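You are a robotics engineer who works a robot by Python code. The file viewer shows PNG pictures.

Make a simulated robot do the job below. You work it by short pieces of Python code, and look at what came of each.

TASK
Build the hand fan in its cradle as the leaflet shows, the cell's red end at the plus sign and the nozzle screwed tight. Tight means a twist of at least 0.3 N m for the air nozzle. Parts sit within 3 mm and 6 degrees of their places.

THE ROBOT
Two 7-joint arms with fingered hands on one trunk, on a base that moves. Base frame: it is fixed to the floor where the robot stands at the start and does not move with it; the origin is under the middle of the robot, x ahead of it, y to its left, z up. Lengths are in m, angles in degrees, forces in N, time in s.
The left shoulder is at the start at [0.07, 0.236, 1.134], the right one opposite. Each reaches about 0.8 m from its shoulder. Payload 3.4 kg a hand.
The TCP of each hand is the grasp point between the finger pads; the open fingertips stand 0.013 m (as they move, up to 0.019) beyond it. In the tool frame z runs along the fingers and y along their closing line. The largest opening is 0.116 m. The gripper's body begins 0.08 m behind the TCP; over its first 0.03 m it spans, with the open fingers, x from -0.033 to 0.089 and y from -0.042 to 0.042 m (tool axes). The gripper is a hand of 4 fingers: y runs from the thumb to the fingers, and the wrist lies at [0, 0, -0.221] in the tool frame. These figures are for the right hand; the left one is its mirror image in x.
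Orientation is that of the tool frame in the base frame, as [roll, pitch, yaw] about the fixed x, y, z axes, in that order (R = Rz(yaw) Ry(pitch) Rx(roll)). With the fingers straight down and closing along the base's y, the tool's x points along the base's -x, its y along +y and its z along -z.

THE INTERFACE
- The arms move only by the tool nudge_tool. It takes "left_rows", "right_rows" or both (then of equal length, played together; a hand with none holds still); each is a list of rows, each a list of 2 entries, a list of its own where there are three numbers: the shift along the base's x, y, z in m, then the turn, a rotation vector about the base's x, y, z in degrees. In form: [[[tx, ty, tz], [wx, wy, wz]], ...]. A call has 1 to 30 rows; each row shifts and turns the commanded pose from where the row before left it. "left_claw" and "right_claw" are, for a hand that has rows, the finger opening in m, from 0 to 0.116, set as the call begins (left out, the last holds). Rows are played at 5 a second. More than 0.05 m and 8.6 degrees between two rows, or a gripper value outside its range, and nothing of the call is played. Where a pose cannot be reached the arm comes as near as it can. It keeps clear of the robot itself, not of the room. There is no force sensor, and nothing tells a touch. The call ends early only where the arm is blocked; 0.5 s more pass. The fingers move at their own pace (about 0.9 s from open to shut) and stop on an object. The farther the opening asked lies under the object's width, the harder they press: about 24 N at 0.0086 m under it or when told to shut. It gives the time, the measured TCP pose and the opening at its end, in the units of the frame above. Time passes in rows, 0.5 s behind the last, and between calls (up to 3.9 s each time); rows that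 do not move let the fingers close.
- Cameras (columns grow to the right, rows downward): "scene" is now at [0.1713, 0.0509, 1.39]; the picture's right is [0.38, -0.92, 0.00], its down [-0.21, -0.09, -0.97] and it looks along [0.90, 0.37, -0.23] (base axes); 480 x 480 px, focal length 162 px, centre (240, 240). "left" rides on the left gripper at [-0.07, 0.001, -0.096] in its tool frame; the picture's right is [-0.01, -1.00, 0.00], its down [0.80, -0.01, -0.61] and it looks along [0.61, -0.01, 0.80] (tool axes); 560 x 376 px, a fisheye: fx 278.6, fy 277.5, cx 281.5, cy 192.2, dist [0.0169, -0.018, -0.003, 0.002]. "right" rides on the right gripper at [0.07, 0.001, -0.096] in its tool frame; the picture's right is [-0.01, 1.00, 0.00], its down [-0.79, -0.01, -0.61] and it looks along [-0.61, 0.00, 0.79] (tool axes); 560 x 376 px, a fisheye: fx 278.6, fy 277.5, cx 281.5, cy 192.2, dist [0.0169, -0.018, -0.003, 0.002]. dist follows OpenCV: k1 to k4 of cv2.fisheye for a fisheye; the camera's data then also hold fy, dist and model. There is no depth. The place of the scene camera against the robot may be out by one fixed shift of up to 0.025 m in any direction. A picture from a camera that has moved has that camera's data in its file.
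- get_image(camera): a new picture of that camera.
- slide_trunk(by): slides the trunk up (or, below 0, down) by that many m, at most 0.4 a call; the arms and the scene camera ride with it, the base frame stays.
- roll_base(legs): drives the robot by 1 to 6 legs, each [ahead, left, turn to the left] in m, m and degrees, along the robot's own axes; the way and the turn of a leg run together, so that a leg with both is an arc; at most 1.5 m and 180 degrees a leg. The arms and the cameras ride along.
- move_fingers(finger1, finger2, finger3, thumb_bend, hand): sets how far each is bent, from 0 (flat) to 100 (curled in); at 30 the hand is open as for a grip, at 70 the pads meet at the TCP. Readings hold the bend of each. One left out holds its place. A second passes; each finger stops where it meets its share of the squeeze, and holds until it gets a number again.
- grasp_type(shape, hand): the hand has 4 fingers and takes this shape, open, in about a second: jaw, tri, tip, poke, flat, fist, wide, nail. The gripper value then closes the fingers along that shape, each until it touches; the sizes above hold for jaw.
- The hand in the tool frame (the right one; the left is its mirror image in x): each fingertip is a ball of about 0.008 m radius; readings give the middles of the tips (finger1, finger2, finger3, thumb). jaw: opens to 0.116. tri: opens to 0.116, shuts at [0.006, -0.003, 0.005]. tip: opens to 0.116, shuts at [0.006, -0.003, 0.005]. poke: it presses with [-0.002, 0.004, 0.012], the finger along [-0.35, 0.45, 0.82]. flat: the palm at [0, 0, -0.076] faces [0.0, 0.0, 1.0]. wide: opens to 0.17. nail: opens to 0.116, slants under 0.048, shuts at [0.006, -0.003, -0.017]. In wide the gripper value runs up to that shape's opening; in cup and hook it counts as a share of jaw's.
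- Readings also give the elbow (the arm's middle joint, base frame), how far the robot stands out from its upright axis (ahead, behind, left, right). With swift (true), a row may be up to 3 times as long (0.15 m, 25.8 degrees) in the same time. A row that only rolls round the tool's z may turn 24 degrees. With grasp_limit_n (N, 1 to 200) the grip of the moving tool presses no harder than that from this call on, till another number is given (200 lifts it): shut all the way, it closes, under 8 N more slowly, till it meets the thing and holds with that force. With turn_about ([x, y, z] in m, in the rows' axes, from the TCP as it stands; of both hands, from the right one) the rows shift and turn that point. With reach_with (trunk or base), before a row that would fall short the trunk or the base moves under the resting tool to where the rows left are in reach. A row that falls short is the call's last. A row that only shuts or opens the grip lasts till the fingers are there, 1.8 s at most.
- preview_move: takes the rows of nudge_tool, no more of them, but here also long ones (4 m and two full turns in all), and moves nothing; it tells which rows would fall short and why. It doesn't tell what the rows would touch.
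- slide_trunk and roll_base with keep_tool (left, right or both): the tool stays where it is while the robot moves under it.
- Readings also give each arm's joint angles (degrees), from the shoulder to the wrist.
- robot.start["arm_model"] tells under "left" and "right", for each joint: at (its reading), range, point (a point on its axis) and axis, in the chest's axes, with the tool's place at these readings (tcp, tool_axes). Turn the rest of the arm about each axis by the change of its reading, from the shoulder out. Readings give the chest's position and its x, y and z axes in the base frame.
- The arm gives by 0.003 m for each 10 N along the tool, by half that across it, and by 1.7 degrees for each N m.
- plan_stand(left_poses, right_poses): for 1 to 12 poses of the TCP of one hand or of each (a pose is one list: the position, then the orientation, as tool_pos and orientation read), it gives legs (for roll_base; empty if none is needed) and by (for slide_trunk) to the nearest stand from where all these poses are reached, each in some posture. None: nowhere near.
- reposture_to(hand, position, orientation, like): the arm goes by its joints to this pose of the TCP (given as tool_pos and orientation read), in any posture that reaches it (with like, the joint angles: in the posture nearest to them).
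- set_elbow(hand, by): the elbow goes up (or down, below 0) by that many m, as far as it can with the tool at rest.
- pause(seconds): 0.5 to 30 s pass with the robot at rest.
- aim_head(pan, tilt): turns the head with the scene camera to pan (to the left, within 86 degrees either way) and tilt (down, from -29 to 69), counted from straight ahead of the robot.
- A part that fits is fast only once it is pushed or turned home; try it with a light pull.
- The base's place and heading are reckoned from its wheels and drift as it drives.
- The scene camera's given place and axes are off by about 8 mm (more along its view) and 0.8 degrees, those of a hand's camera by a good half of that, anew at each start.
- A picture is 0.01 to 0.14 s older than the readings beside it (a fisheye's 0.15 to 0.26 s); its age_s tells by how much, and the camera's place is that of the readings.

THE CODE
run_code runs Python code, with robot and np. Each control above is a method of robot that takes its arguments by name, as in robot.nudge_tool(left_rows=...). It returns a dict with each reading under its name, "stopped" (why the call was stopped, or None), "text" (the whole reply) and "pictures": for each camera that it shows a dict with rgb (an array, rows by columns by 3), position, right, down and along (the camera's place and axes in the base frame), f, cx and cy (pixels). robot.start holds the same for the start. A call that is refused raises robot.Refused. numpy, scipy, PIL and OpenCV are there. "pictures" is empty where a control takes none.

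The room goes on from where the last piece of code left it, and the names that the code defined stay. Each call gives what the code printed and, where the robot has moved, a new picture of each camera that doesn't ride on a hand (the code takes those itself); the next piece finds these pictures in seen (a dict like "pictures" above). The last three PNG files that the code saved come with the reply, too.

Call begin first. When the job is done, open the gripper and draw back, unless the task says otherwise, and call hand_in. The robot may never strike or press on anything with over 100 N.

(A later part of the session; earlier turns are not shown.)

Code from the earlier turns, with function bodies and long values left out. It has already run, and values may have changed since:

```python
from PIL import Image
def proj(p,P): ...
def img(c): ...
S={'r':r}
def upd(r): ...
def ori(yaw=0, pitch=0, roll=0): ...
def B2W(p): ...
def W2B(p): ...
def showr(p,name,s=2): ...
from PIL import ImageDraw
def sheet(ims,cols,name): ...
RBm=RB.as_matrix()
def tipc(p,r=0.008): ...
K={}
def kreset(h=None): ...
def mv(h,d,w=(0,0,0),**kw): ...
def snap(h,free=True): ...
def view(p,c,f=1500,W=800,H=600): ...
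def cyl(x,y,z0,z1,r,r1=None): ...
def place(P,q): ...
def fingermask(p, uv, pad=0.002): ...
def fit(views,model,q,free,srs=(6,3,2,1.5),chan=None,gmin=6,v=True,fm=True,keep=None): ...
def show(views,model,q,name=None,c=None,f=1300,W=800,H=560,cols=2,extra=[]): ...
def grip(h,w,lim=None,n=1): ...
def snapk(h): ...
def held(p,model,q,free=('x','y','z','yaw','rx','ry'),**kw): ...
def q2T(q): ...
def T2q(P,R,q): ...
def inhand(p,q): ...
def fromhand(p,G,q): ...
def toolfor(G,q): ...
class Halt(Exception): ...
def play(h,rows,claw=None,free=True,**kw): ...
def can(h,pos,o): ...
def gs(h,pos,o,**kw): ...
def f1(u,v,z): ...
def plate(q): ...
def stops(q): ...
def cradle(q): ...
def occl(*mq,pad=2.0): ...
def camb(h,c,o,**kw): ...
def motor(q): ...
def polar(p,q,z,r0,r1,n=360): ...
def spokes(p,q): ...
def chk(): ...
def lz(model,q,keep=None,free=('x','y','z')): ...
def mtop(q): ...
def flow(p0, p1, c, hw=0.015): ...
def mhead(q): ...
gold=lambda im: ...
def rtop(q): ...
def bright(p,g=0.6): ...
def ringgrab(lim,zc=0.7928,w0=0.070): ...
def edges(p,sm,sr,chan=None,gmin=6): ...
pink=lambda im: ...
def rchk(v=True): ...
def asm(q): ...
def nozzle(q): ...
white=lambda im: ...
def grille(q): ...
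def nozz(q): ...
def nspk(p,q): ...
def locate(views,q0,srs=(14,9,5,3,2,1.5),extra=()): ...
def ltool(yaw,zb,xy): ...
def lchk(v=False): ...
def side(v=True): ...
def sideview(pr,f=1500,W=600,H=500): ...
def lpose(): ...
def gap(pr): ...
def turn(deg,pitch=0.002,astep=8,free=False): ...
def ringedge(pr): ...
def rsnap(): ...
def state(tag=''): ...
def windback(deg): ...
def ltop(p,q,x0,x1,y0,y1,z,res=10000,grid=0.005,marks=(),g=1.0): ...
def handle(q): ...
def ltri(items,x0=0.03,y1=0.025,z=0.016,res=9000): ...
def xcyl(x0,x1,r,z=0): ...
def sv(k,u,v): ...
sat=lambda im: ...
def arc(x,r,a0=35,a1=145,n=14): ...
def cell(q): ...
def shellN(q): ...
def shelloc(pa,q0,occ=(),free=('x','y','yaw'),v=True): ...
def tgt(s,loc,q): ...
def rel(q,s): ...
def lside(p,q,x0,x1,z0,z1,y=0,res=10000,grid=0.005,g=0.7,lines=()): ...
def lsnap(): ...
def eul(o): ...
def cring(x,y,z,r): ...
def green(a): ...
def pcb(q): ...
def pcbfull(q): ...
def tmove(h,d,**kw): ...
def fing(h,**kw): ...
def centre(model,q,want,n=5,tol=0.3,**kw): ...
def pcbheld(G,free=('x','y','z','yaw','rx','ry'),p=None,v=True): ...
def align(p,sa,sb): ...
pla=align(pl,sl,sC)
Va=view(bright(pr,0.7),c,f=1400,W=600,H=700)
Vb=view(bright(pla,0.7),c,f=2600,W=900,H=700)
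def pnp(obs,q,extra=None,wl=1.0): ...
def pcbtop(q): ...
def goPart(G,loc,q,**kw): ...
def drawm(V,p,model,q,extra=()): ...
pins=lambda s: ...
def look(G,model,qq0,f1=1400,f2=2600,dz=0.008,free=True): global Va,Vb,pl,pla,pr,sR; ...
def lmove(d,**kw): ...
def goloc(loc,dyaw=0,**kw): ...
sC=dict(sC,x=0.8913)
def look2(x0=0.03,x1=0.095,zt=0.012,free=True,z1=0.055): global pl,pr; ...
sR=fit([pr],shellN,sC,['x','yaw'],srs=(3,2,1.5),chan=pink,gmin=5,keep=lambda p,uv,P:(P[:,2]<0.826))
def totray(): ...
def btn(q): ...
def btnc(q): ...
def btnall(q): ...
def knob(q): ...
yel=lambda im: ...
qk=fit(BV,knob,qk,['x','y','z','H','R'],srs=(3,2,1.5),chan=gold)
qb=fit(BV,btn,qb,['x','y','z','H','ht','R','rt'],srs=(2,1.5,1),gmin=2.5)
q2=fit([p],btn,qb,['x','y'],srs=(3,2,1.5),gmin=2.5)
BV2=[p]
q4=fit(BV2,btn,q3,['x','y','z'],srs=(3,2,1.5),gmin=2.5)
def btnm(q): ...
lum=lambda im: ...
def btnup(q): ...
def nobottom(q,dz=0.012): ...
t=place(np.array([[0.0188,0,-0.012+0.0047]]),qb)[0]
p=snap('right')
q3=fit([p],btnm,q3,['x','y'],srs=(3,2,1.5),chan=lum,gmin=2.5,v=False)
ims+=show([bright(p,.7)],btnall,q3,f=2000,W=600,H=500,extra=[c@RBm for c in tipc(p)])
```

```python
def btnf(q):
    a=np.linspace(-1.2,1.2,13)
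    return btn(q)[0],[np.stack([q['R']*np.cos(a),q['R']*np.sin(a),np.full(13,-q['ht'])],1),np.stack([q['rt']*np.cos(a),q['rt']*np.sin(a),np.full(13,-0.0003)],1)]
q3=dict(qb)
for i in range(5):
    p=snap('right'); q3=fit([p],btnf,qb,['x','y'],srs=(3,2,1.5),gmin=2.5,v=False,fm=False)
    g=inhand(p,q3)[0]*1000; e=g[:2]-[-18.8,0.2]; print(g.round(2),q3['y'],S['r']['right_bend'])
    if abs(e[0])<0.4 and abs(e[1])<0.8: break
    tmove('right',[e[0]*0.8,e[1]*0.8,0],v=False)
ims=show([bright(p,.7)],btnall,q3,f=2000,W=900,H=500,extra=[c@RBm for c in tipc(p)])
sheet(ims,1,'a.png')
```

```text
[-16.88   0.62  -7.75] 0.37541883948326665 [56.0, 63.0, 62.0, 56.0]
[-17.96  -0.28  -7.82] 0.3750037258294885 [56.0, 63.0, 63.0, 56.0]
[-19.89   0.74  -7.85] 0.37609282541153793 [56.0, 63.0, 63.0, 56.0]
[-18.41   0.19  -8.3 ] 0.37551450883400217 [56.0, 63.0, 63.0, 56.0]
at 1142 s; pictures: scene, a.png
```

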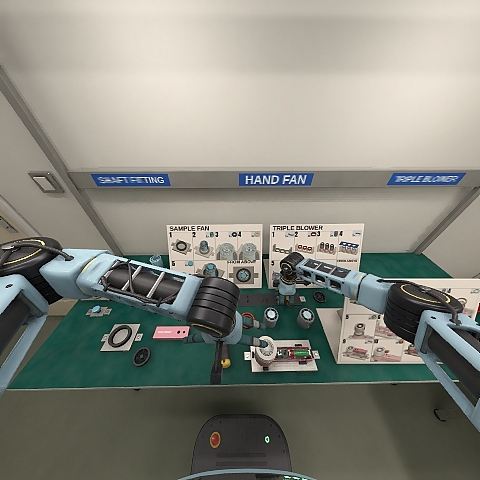

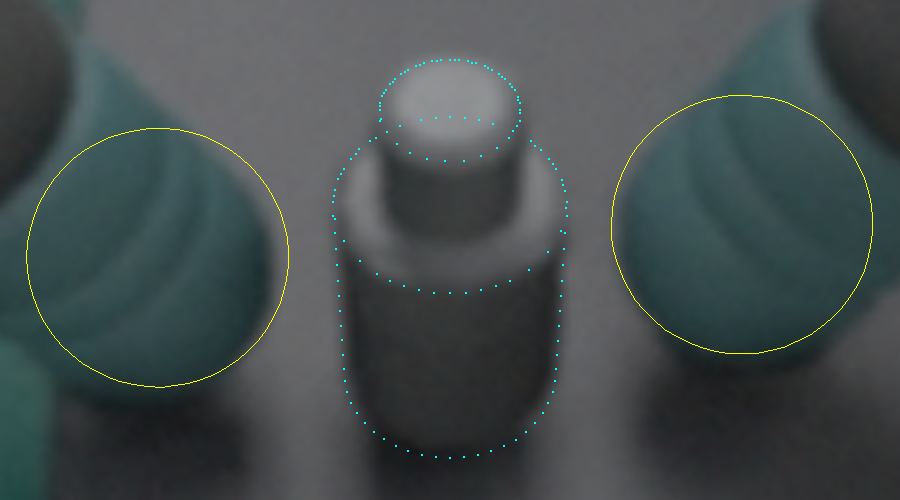

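```python
fing('right',finger2=70,finger3=70)
upd(robot.pause(seconds=1.0))
def bmeas(G,free=('x','y'),fr=True):
    p=snap('right',fr); q=fromhand(p,G,qb); q=fit([p],btnf,q,list(free),srs=(2,1.5,1),gmin=2.5,v=False,fm=False,keep=lambda p_,uv,P:~fingermask(p_,uv,pad=0.0003)); G2=inhand(p,q)
    print('t',S['r']['time_s'],(G2[0]*1000).round(2),G2[1].as_euler('xyz',degrees=True).round(1),S['r']['right_bend'],np.array(S['r']['right_fingertips'])[1:3].tolist()); return p,q,G2
Gb=inhand(p,q3)
p,q,Gb1=bmeas(Gb); ims=show([bright(p,.7)],btnall,fromhand(p,Gb,qb),f=2000,W=500,H=500)
mv('right',[0,0,4],step=0.002)
p,q,Gb1=bmeas(Gb); ims+=show([bright(p,.7)],btnall,fromhand(p,Gb,qb),f=2000,W=500,H=500)
upd(robot.pause(seconds=5.0))
p,q,Gb1=bmeas(Gb); ims+=show([bright(p,.7)],btnall,fromhand(p,Gb,qb),f=2000,W=500,H=500)
sheet(ims,3,'a.png')
```

```text
bend [56.0, 65.0, 65.0, 56.0] w 0.0411 [[0.0192, 0.028, 0.0039], [-0.0188, 0.0145, 0.0046], [-0.0187, -0.0148, 0.0042], [0.0191, -0.0277, 0.0037]] None
t 1144.5 [-18.31   0.51  -8.3 ] [179.8  -0.2  -0.1] [56.0, 66.0, 66.0, 56.0] [[-0.0185, 0.0144, 0.0059], [-0.0183, -0.0145, 0.0047]]
right B [1.105  0.3579 0.8041] err [-0.3  0.7 -0.8] [-0.1 -0.   0. ] w 0.0411 q [64, 27, -91, 64, -106, 69, 40]
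t 1145.8 [-18.2    0.59  -8.3 ] [179.8  -0.2  -0.1] [56.0, 66.0, 66.0, 56.0] [[-0.0185, 0.0144, 0.0059], [-0.0183, -0.0145, 0.0047]]
t 1151.3 [-18.21   0.48  -8.3 ] [179.8  -0.2  -0.1] [56.0, 66.0, 66.0, 56.0] [[-0.0185, 0.0144, 0.0059], [-0.0183, -0.0145, 0.0047]]
at 1151 s; pictures: scene, a.png
```

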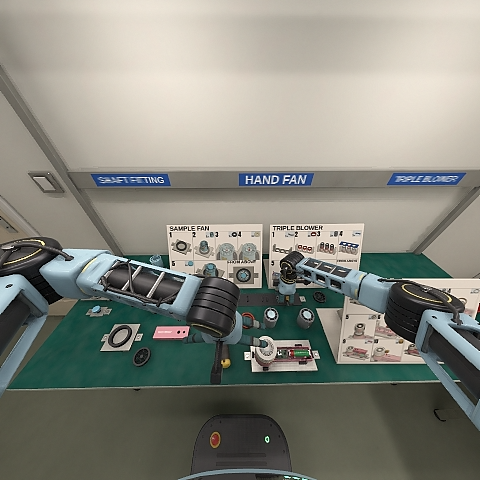

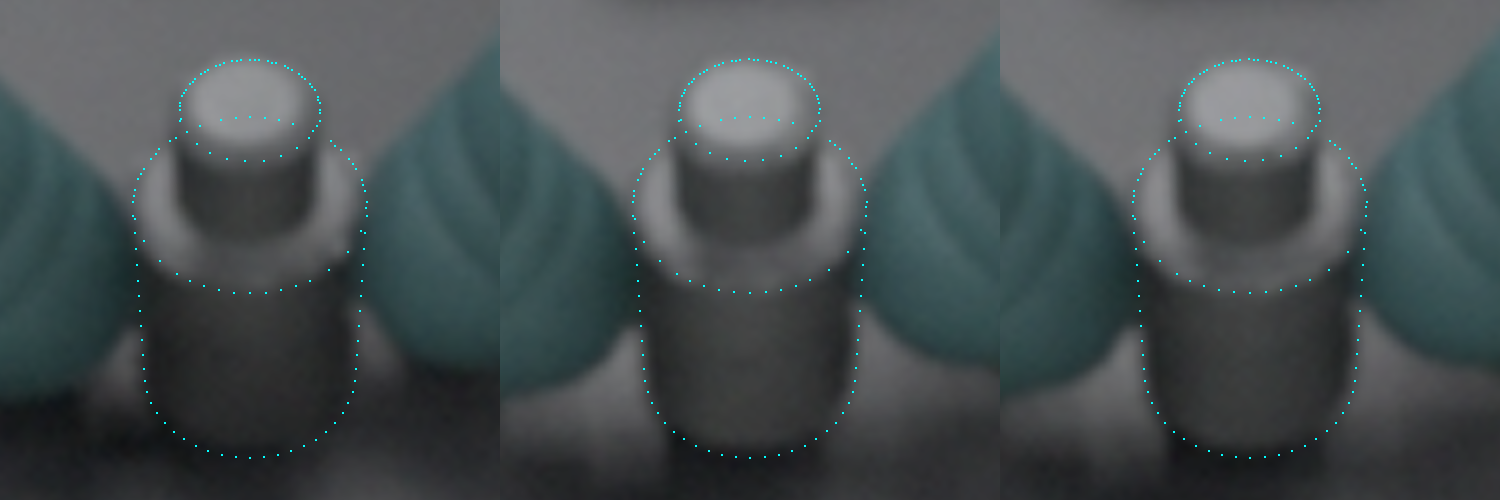

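```python
mv('right',[0,0,30],step=0.01)
gs('right',[1.10,0.36,0.90],ori(93.3,0,0),step=0.015)
gs('right',[0.90,0.345,0.90],ori(93.3,0,0),step=0.015)
p,q,Gb1=bmeas(Gb)
def back(y=0.372):
    r=upd(robot.roll_base(legs=[[-0.14,-0.04,0]],keep_tool='right')); print(r['stopped']); upd(robot.pause(seconds=1)); kreset()
    print(W2B(K['right']['p']),W2B(K['left']['p']),W2B(list(r['robot x, y, heading'][:2])+[0]))
    gs('left',[0.755,0.40,0.86],ori(-185,-20,0),v=False)
    gs('left',[0.788,y,0.812],ori(-177,-22,0),step=0.015)
back()
gs('right',[0.90,0.335,0.86],ori(93.3,0,0),step=0.015)
pr,q,Gb1=bmeas(Gb); PL0=snap('left'); pl=PL0
s1=fit([pr],shellN,sC,['x','y','yaw'],srs=(12,8,5,3,2,1.5),chan=pink,gmin=5,keep=lambda p,uv,P:occl((btn,q),pad=3)(p,uv,P)&(P[:,2]<0.826))
sC=s1
sl=fit([pl],shellN,dict(s1,z=s1['z']-0.0008,x=s1['x']+0.002),['x','y','z'],srs=(5,3,2,1.5),chan=pink,gmin=4,keep=lambda p,uv,P:(P[:,2]<0.822))
sheet(show([pr],shellN,s1,f=500,W=500,H=700)+show([pl],shellN,sl,f=700,W=900,H=700),2,'b.png')
```

```text
right B [1.1055 0.357  0.8345] err [ 0.3 -0.2 -0.3] [-0.  -0.  -0.2] w 0.0411 q [68, 30, -92, 70, -104, 71, 42]
right B [1.1002 0.3603 0.8988] err [ 0.2  0.3 -1.2] [ 0.3  0.4 -0.1] w 0.0411 q [73, 34, -89, 79, -101, 78, 45]
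right B [0.9    0.3456 0.8996] err [ 0.   0.6 -0.4] [0.2 0.2 0.2] w 0.0411 q [68, 59, -95, 130, -114, 79, 73]
t 1157.6 [-19.14   0.29  -8.3 ] [179.8  -0.2  -0.1] [56.0, 66.0, 66.0, 56.0] [[-0.0185, 0.0144, 0.0059], [-0.0183, -0.0145, 0.0047]]
None
[0.8998 0.3459 0.8995] [0.739  0.5206 0.9981] [0.4282 0.4547 0.    ]
left B [0.7863 0.3702 0.8126] err [-1.7 -1.8  0.6] [0.2 0.  0.1] w 0.1701 q [66, -8, -113, 85, 44, -75, 19]
right B [0.9004 0.335  0.8602] err [ 0.4 -0.   0.2] [ 0.3 -0.1  0.2] w 0.0411 q [68, 37, -92, 92, -107, 75, 57]
t 1167.1 [-18.6    0.48  -8.3 ] [179.8  -0.2  -0.1] [56.0, 66.0, 66.0, 56.0] [[-0.0185, 0.0144, 0.0059], [-0.0183, -0.0145, 0.0047]]
fit n 129 med|e| 0.19 x=0.8930(0.14) y=0.4484(0.07) yaw=-86.3741(0.07)
fit n 91 med|e| 0.28 x=0.8945(0.27) y=0.4480(0.14) z=0.7873(0.15)
at 1168 s; pictures: scene, b.png
```

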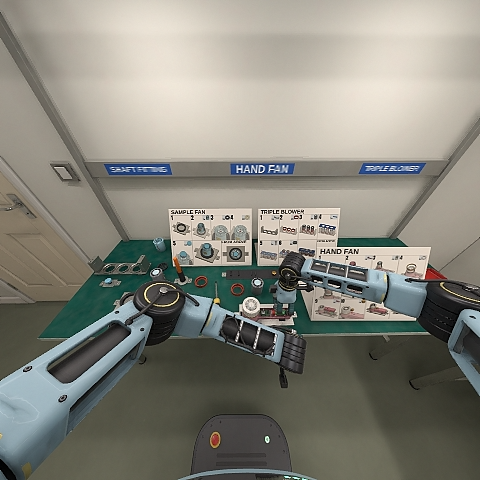

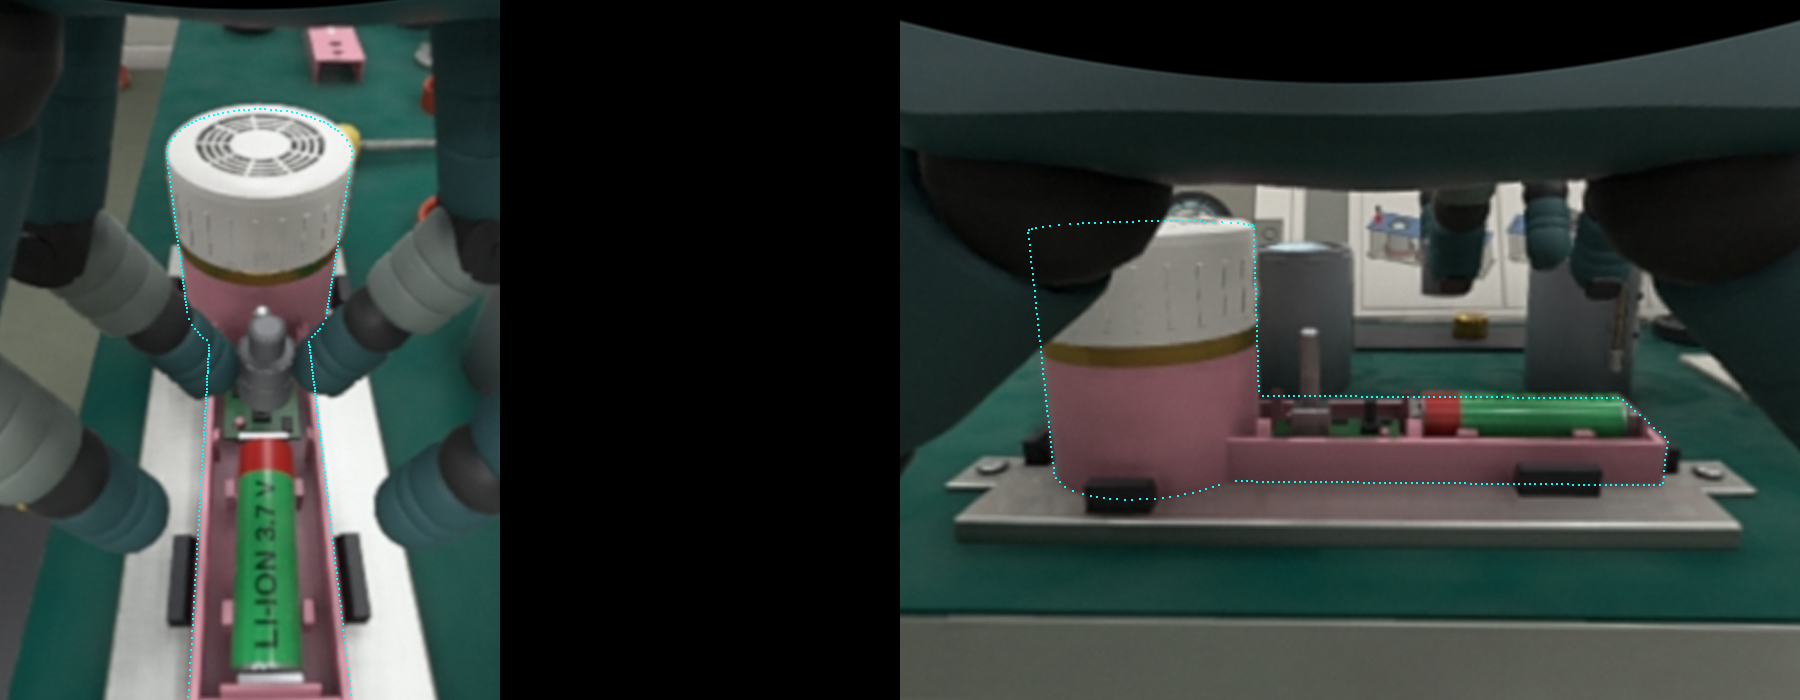

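```python
gs('left',[0.772,0.432,0.810],ori(-199,-22,0),step=0.015)
PL0=snap('left'); pl=PL0; print(W2B(pl['position']))
sl=fit([pl],shellN,sl,['x','y','z'],srs=(5,3,2,1.5),chan=pink,gmin=4,keep=lambda p,uv,P:(P[:,2]<0.822))
Gb=(Gb[0]+np.array([0.0002,0.0003,0]),Gb[1])
goPart(Gb,[70.3,0,58],qb,step=0.01)
goPart(Gb,[70.3,0,49],qb,step=0.005)
qq=look(Gb,btn,qb,f1=2000,f2=2800,dz=-0.02)
stem=lambda s:[place(np.array([[0.0703,0,0.012],[0.0703,0,0.0206]]),s)]
sheet([drawm(Va,pr,btnall,qq,stem(sR)),drawm(Vb,pla,btnall,qq,stem(sR))],2,'a.png'); showr(pl,'b.png')
```

```text
left B [0.7714 0.4327 0.8106] err [-0.6  0.7  0.6] [-0.4  0.3 -0.1] w 0.1701 q [73, 7, -121, 105, 38, -64, 7]
[0.6723 0.4681 0.8759]
fit n 79 med|e| 0.24 x=0.8940(0.45) y=0.4466(0.14) z=0.7864(0.23)
right B [0.8991 0.36   0.8384] err [ 0.  -0.1  0.9] [ 0.1  0.2 -0.1] w 0.0411 q [66, 32, -93, 88, -109, 73, 58]
right B [0.8987 0.3589 0.8288] err [-0.3 -1.2  0.3] [ 0.1  0.2 -0.2] w 0.0411 q [66, 31, -94, 86, -110, 72, 58]
fit n 137 med|e| 0.38 x=0.8931(0.10) yaw=-86.3753(0.05)
by G (array([70.8, -0.1, 49.3]), np.float64(-0.13)) 0.1 0.2
at 1173 s; pictures: scene, a.png, b.png
```

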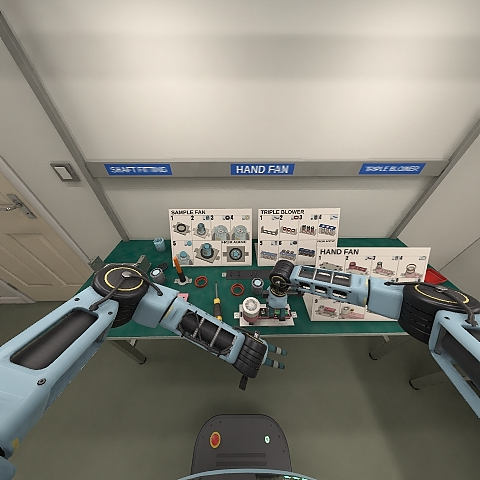

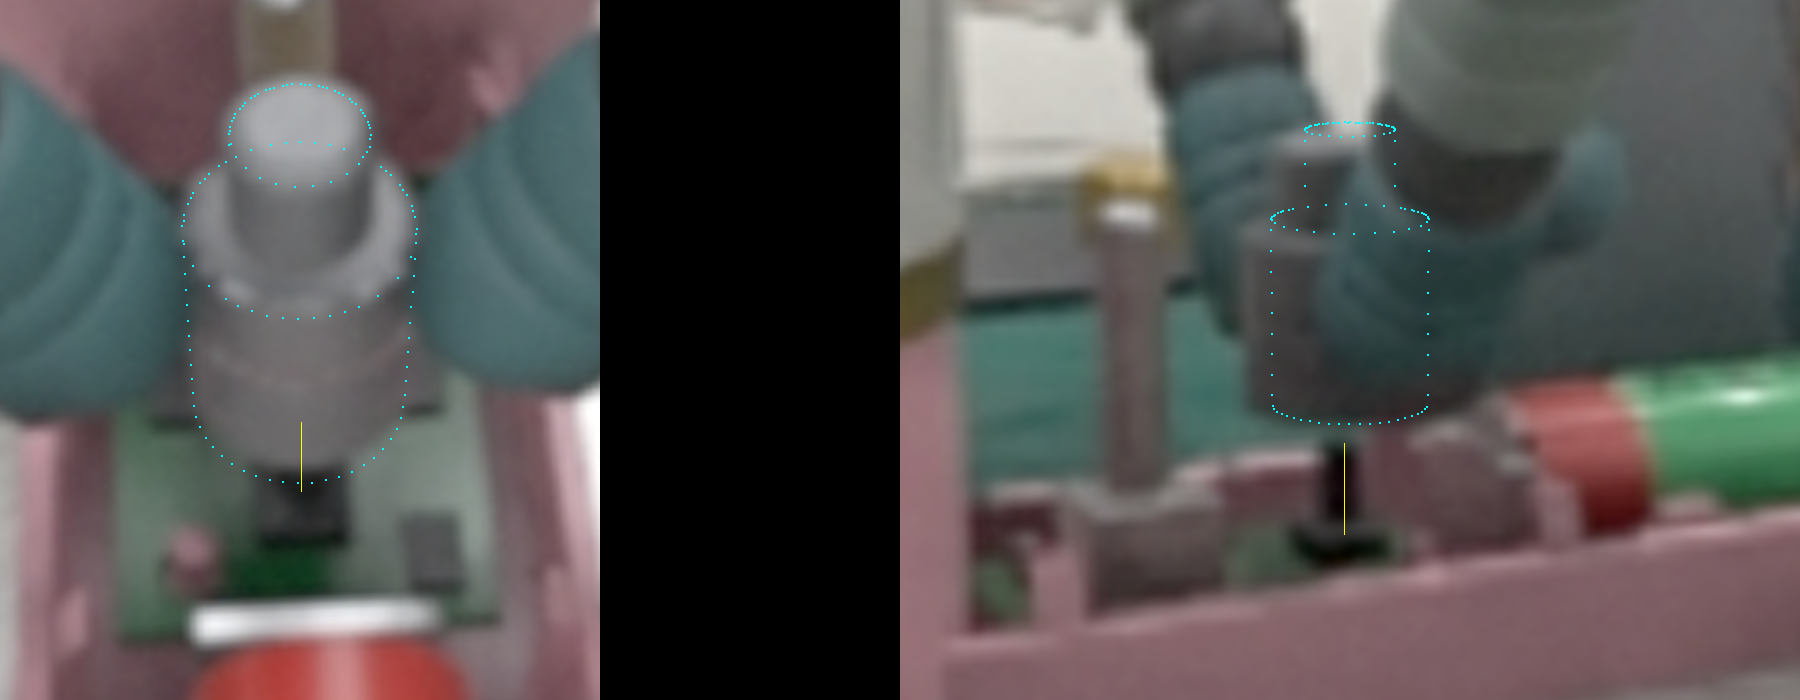

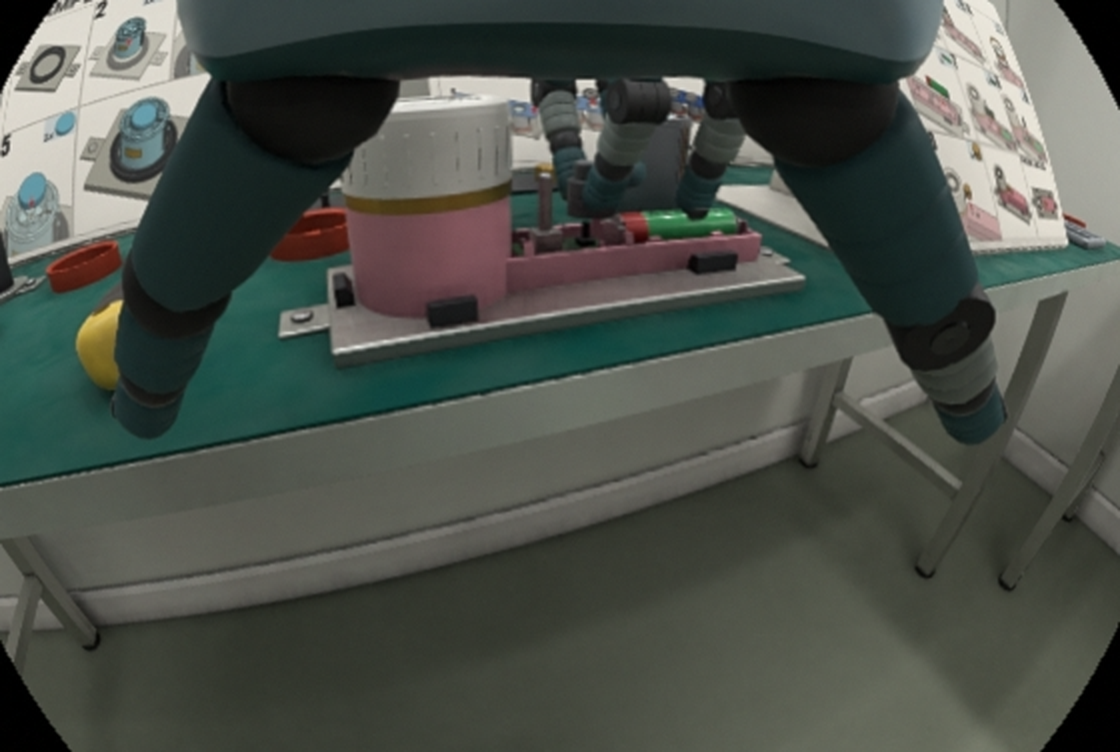

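```python
lmove([1.2,0.2,-2],step=0.003,free=False)
def blook():
    qq=look(Gb,btn,qb,f1=2000,f2=2800,dz=-0.02,free=False)
    V=view(bright(pla,0.55),place(np.array([[0.0703,0,0.027]]),sR)[0],f=4000,W=700,H=700)
    im=Image.fromarray(V['rgb']); d=ImageDraw.Draw(im)
    for x in (350-7*16,350,350+7*16): 
        for y in range(0,700,8): d.point((x,y),fill='yellow')
    return [drawm(Va,pr,btnall,qq,stem(sR)),im]
sheet(blook(),2,'a.png')
```

```text
right B [0.8993 0.3583 0.826 ] err [ 0.  -0.3 -0.6] [ 0.1  0.1 -0. ] w 0.0411 q [65, 31, -94, 86, -110, 72, 58]
fit n 137 med|e| 0.46 x=0.8933(0.11) yaw=-86.3515(0.05)
by G (array([72.1,  0. , 46.5]), np.float64(-0.15)) 0.1 0.2
at 1174 s; pictures: scene, a.png
```

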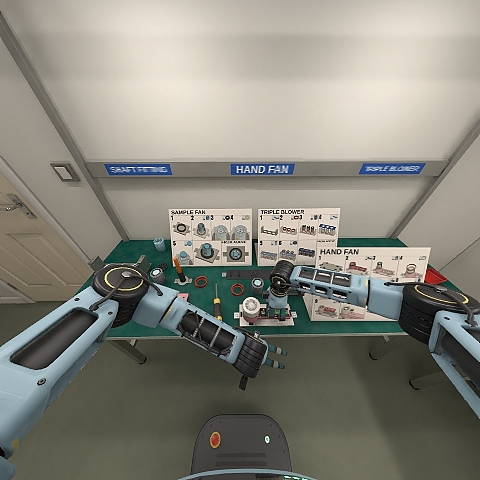

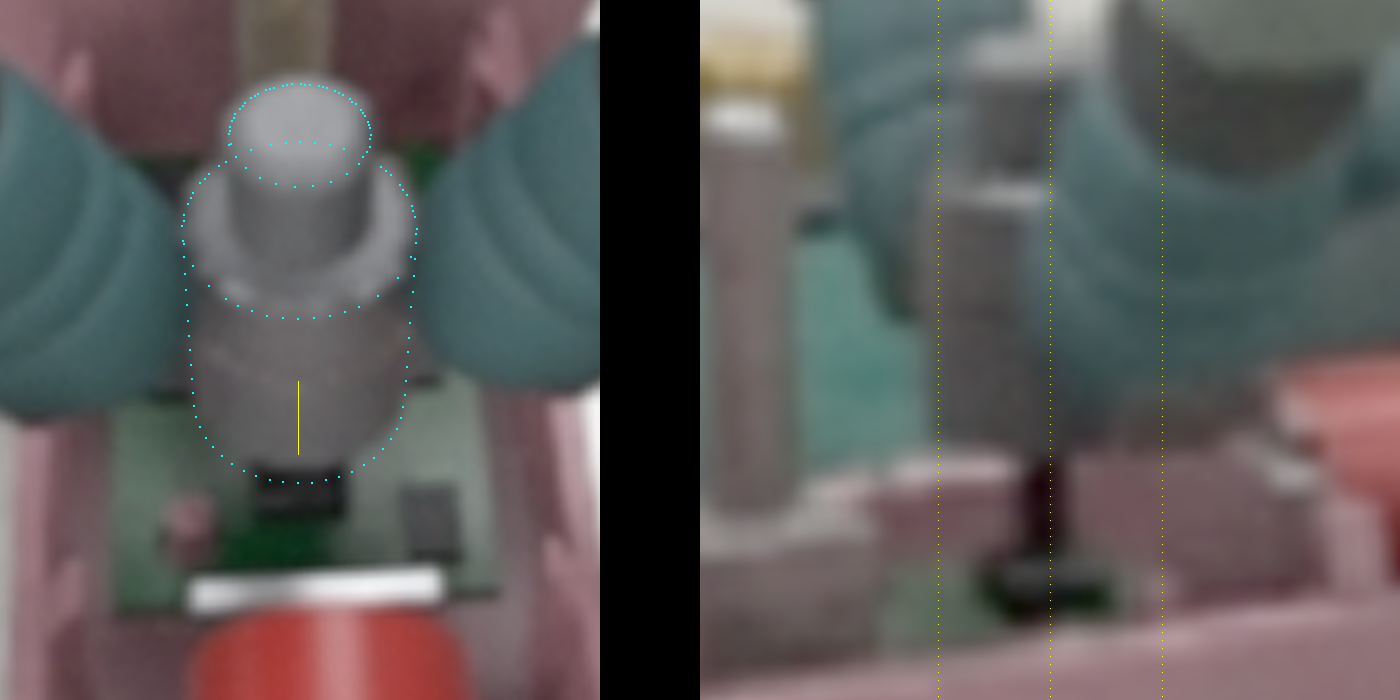

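```python
lmove([0.4,0,-3],step=0.0015,free=False)
ims=blook()
sheet(ims,2,'a.png')
```

```text
right B [0.898  0.3592 0.8238] err [-1.3  1.   0.2] [ 0.1  0.1 -0. ] w 0.0411 q [65, 31, -94, 86, -110, 72, 58]
fit n 136 med|e| 0.29 x=0.8922(0.09) yaw=-86.4491(0.04)
by G (array([71.2, -0. , 44.1]), np.float64(-0.05)) 0.2 0.2
at 1176 s; pictures: scene, a.png
```

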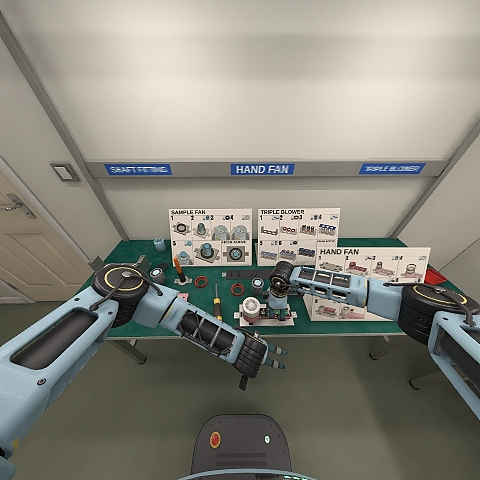

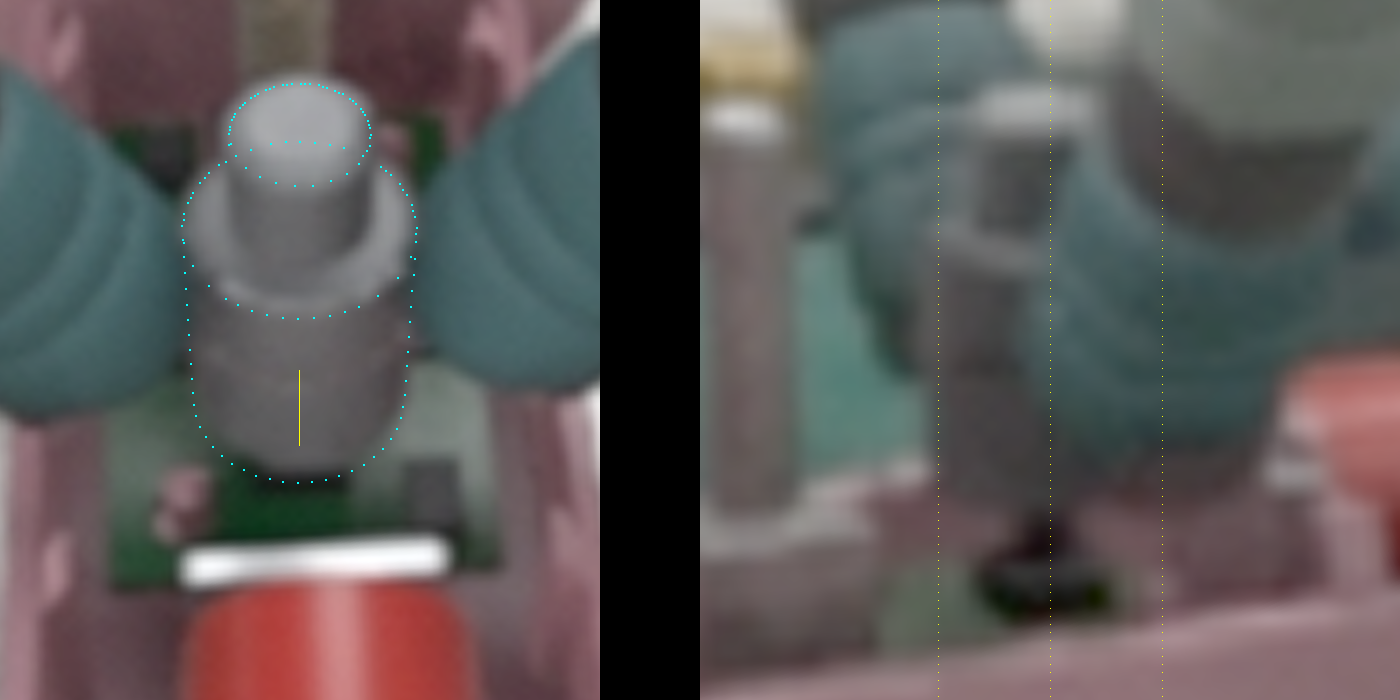

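```python
ims=[]
for dz in (-2.5,-2):
    lmove([0.1,0,dz],step=0.0012,free=False)
    ims+=blook()
sheet(ims,2,'a.png')
```

```text
right B [0.8991 0.3589 0.821 ] err [-0.1  0.8 -0.1] [ 0.1  0.1 -0. ] w 0.0411 q [65, 31, -94, 85, -110, 71, 58]
fit n 138 med|e| 0.32 x=0.8929(0.09) yaw=-86.4511(0.05)
by G (array([71.4, -0.2, 41.4]), np.float64(-0.05)) 0.2 0.2
right B [0.8986 0.3589 0.8191] err [-0.7  0.8  0. ] [ 0.   0.1 -0.1] w 0.0411 q [65, 31, -94, 85, -111, 71, 58]
fit n 135 med|e| 0.37 x=0.8927(0.10) yaw=-86.4309(0.05)
by G (array([70.9, -0.1, 39.3]), np.float64(-0.07)) 0.1 0.2
at 1180 s; pictures: scene, a.png
```

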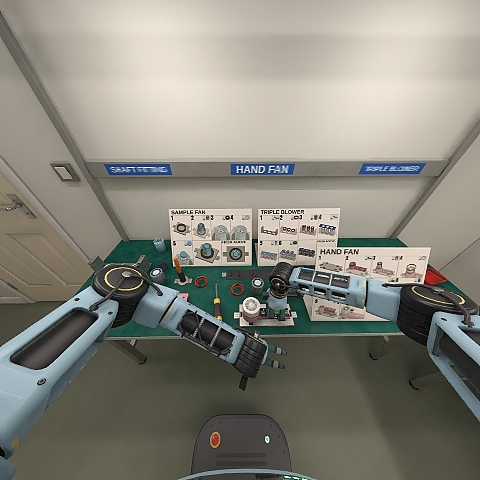

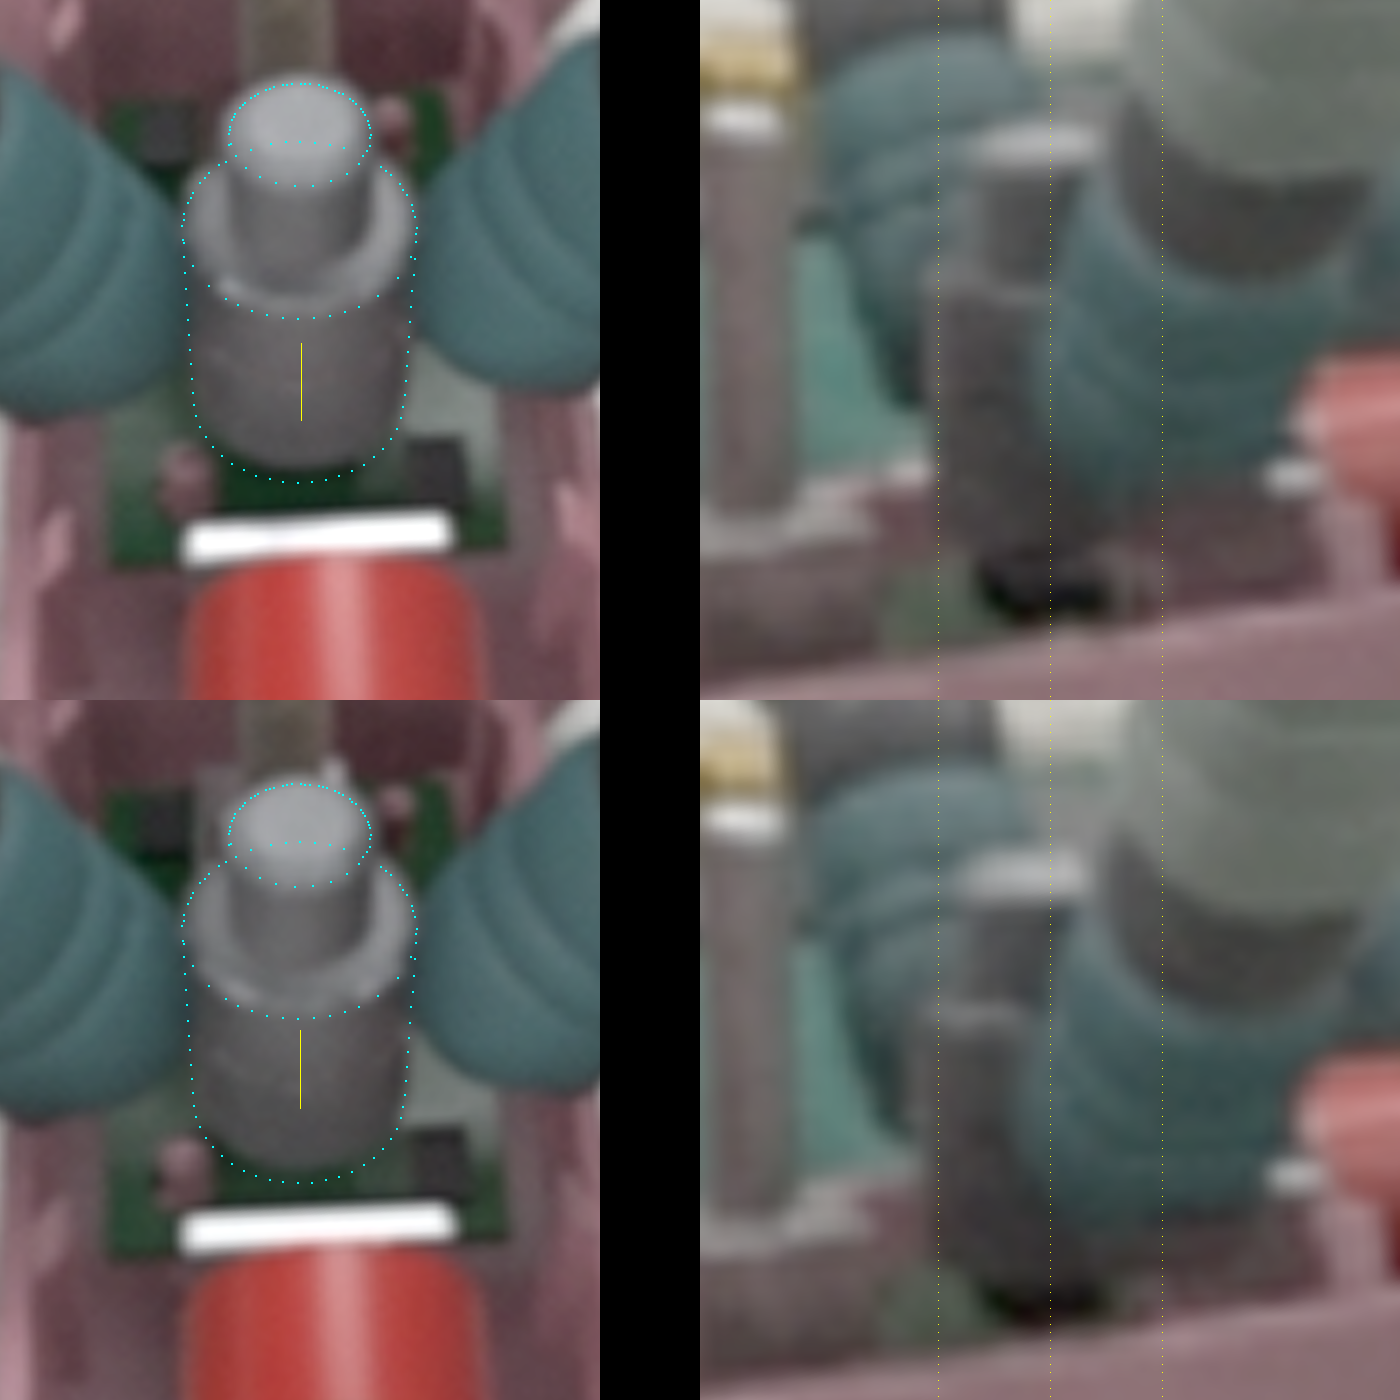

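```python
lmove([0.4,0,-1.5],step=0.0008,free=False)
ims=blook()
fing('right',finger2=62,finger3=62)
fing('right',finger2=58,finger3=58)
ims+=blook()
sheet(ims,2,'a.png')
```

```text
right B [0.8984 0.3601 0.8185] err [-0.9  2.5  0.9] [ 0.   0.1 -0. ] w 0.0411 q [65, 31, -94, 85, -111, 71, 58]
fit n 135 med|e| 0.39 x=0.8926(0.10) yaw=-86.5732(0.05)
by G (array([70.7, -0.2, 38.7]), np.float64(-0.03)) 0.1 0.2
bend [56.0, 62.0, 62.0, 56.0] w 0.0411 [[0.0192, 0.028, 0.0039], [-0.0191, 0.0194, 0.0048], [-0.0192, -0.0188, 0.0044], [0.0191, -0.0277, 0.0037]] None
bend [56.0, 58.0, 58.0, 56.0] w 0.0411 [[0.0192, 0.028, 0.0039], [-0.019, 0.0248, 0.0054], [-0.0197, -0.0248, 0.0048], [0.0191, -0.0277, 0.0037]] None
fit n 156 med|e| 0.3 x=0.8923(0.08) yaw=-86.5030(0.04)
by G (array([70.7, -0.2, 38.8]), np.float64(0.0)) 0.1 0.2
at 1185 s; pictures: scene, a.png
```

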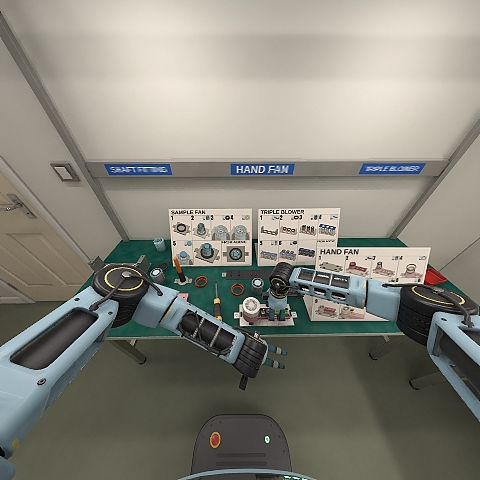

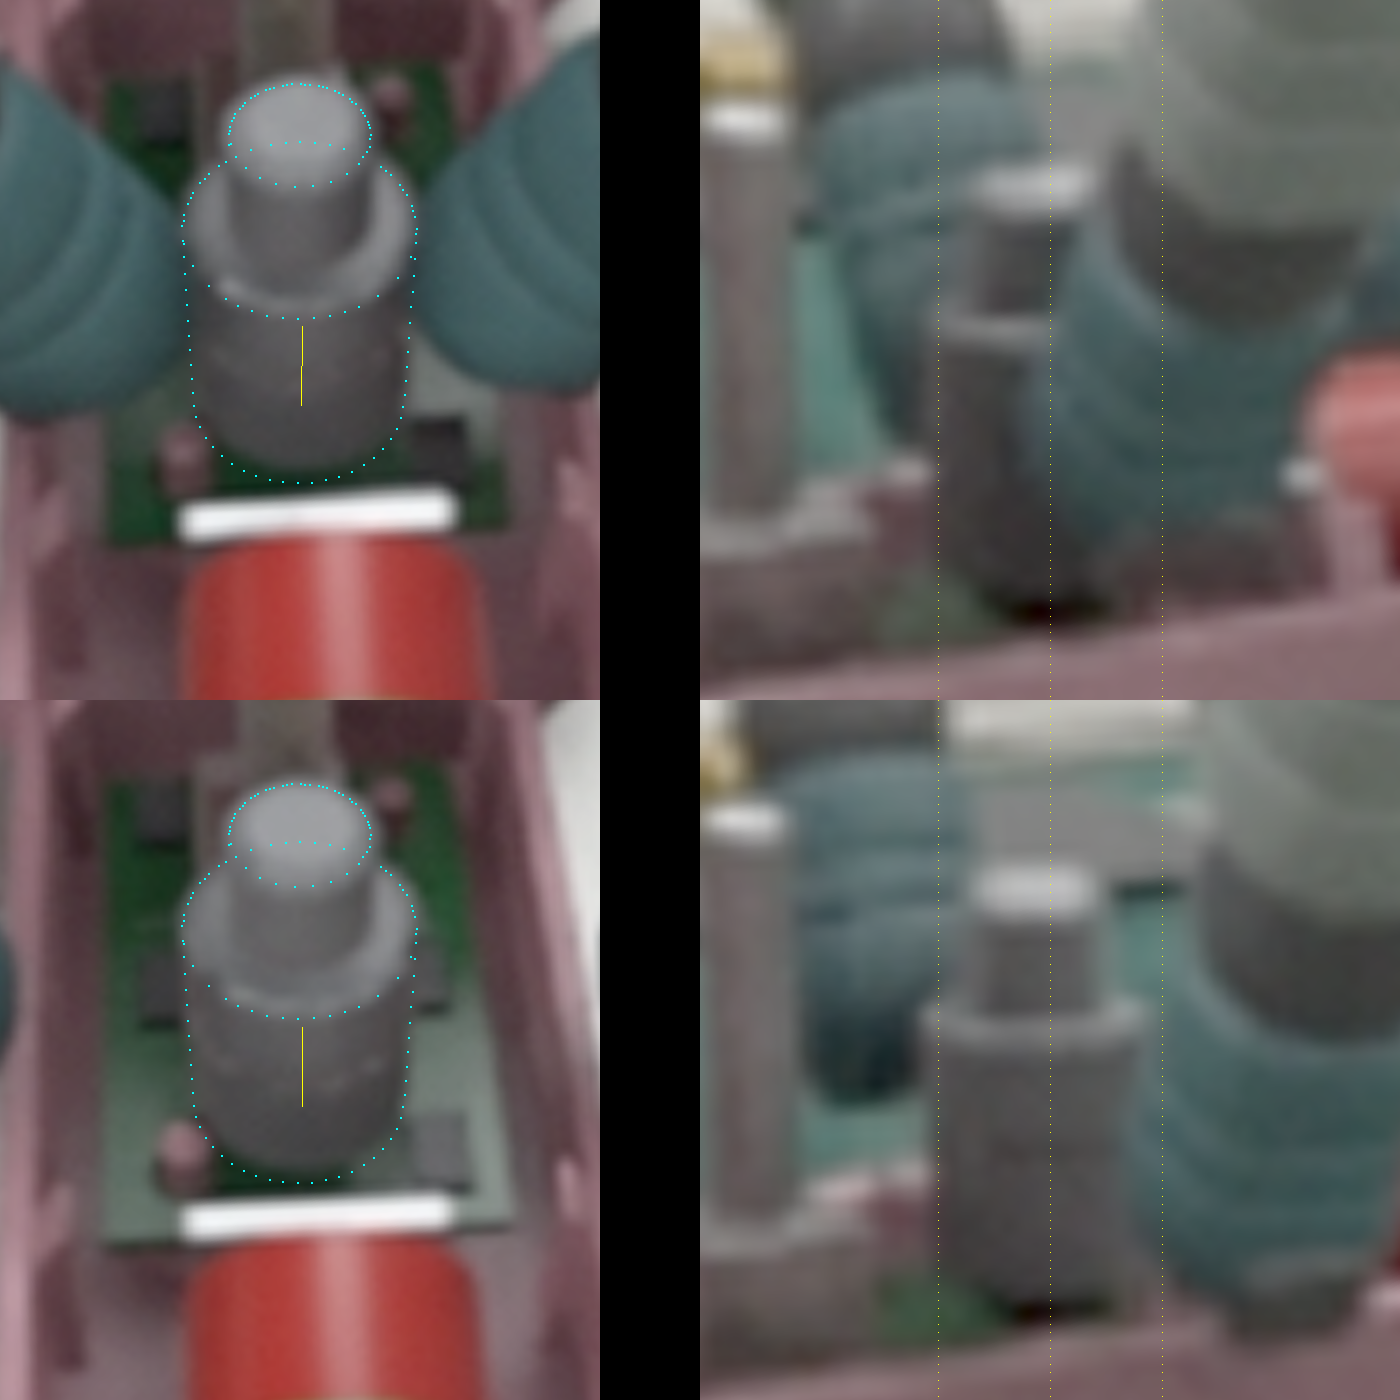

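```python
lmove([0,0,30],step=0.008)
gs('left',[0.788,0.385,0.812],ori(-177,-22,0),step=0.015)
goloc([105,0,75],step=0.015,claw=0.06)
PL0=snap('left'); pl=PL0
sl=fit([pl],shellN,sl,['x','y','z'],srs=(5,3,2,1.5),chan=pink,gmin=4,keep=lambda p,uv,P:(P[:,2]<0.822))
pr=snap('right')
sC=fit([pr],shellN,sC,['x','y','yaw'],srs=(3,2,1.5),chan=pink,gmin=5,keep=lambda p,uv,P:(P[:,2]<0.826))
q=fit([pr],btnf,tgt(sC,[0.07,0,0.0378],qb),['x','y'],srs=(3,2,1.5),gmin=2.5); print(rel(q,sC))
lside(pl,sl,0.025,0.105,0.0,0.055,res=14000).save('a.png'); showr(pr,'b.png')
```

```text
right B [0.8971 0.3587 0.8476] err [-2.2  1.1  0. ] [ 0.1  0.  -0. ] w 0.0411 q [67, 33, -93, 89, -109, 74, 59]
left B [0.7893 0.3859 0.8109] err [ 1.3  0.9 -1.1] [0.1 0.2 0.1] w 0.1701 q [66, -5, -113, 88, 43, -76, 19]
right B [0.8999 0.3443 0.8626] err [ 0.3  0.7 -0.2] [ 0.  -0.1 -0.3] w 0.0594 q [68, 36, -92, 92, -108, 76, 58]
fit n 97 med|e| 0.22 x=0.8950(0.29) y=0.4487(0.14) z=0.7867(0.15)
fit n 170 med|e| 0.19 x=0.8932(0.09) y=0.4489(0.07) yaw=-86.5114(0.05)
fit n 90 med|e| 0.34 x=0.8974(0.08) y=0.3788(0.09)
(array([70.3, -0.1, 37.8]), np.float64(0.0))
at 1189 s; pictures: scene, a.png, b.png
```

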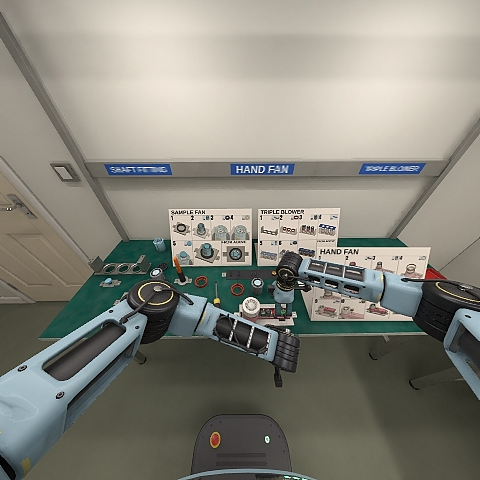

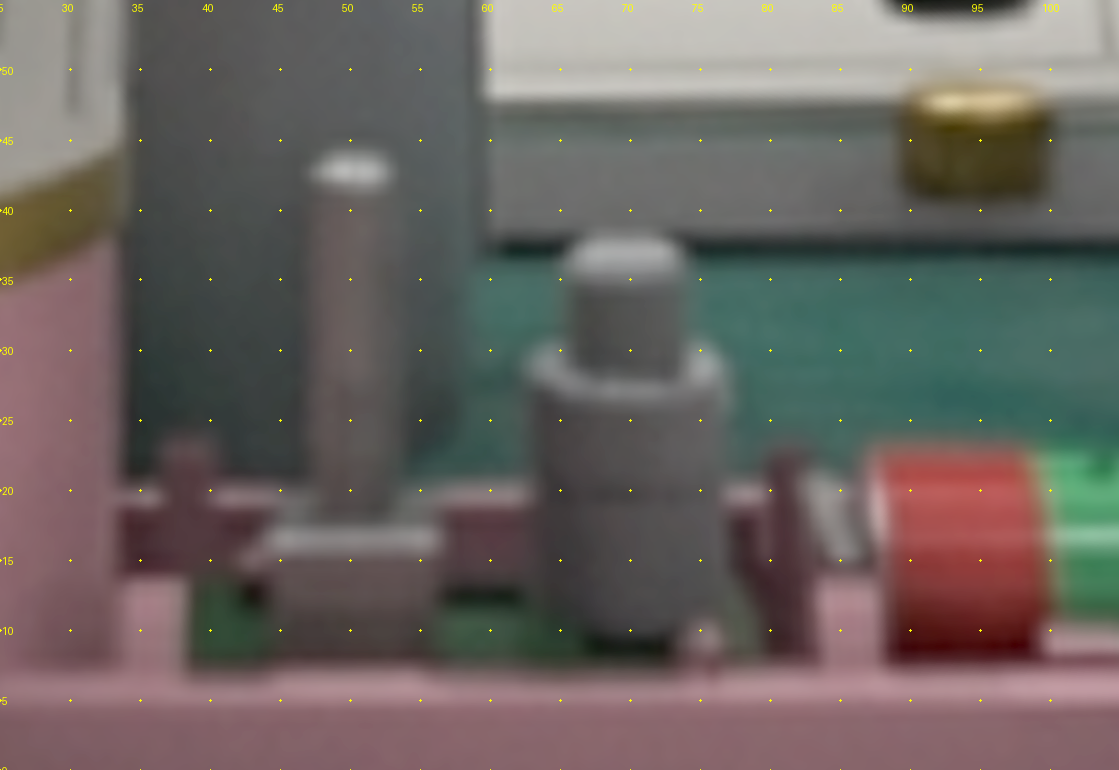

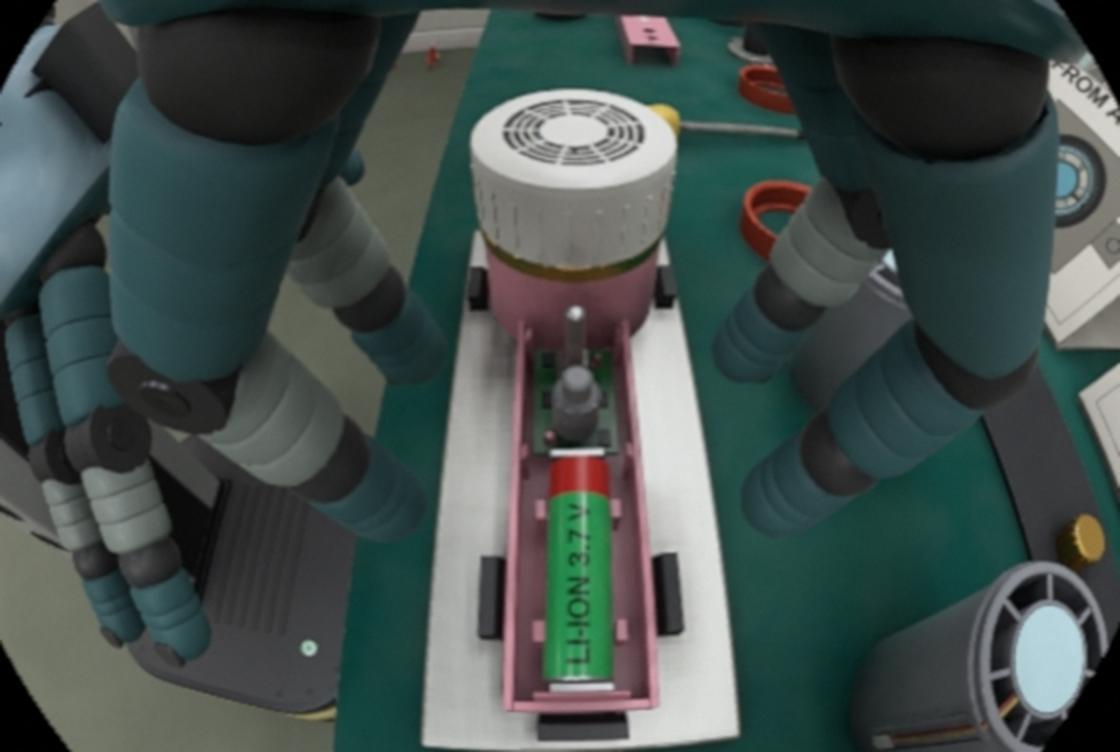

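```python
gs('left',[0.755,0.40,0.86],ori(-185,-20,0),v=False)
gs('left',[0.72,0.56,1.02],ori(-180,-10,0))
gs('right',[0.86,0.36,0.97],ori(93.3,0,0),claw=0.07)
print(S['r']['head pan, tilt'],S['r']['stands out'])
hp=S['r']['head pan, tilt']
upd(robot.aim_head(pan=60,tilt=45)); ps=img('scene')
upd(robot.aim_head(pan=hp[0],tilt=hp[1]))
im=Image.fromarray(np.asarray(ps['rgb'])).resize((960,960),Image.BICUBIC); d=ImageDraw.Draw(im)
for y in (1.0,1.2,1.4,1.6):
    U=proj(ps,np.array([B2W([x,y,0]) for x in np.linspace(0,1.2,13)]))*2; d.line([tuple(u) for u in U],fill='yellow'); d.text(tuple(U[3]),'y=%.1f'%y,fill='cyan')
im.save('a.png')
```

```text
left B [0.7208 0.5604 1.0186] err [ 0.8  0.4 -1.4] [ 0.1  0.1 -0.2] w 0.1701 q [90, 39, -93, 142, 78, -89, 9]
right B [0.8593 0.3626 0.9713] err [-0.7  2.6  1.3] [-0.3 -0.3  0.2] w 0.0692 q [77, 40, -87, 109, -100, 88, 68]
[0.0, 39.9] [0.498, 0.263, 0.449, 0.454]
at 1197 s; pictures: scene, a.png
```

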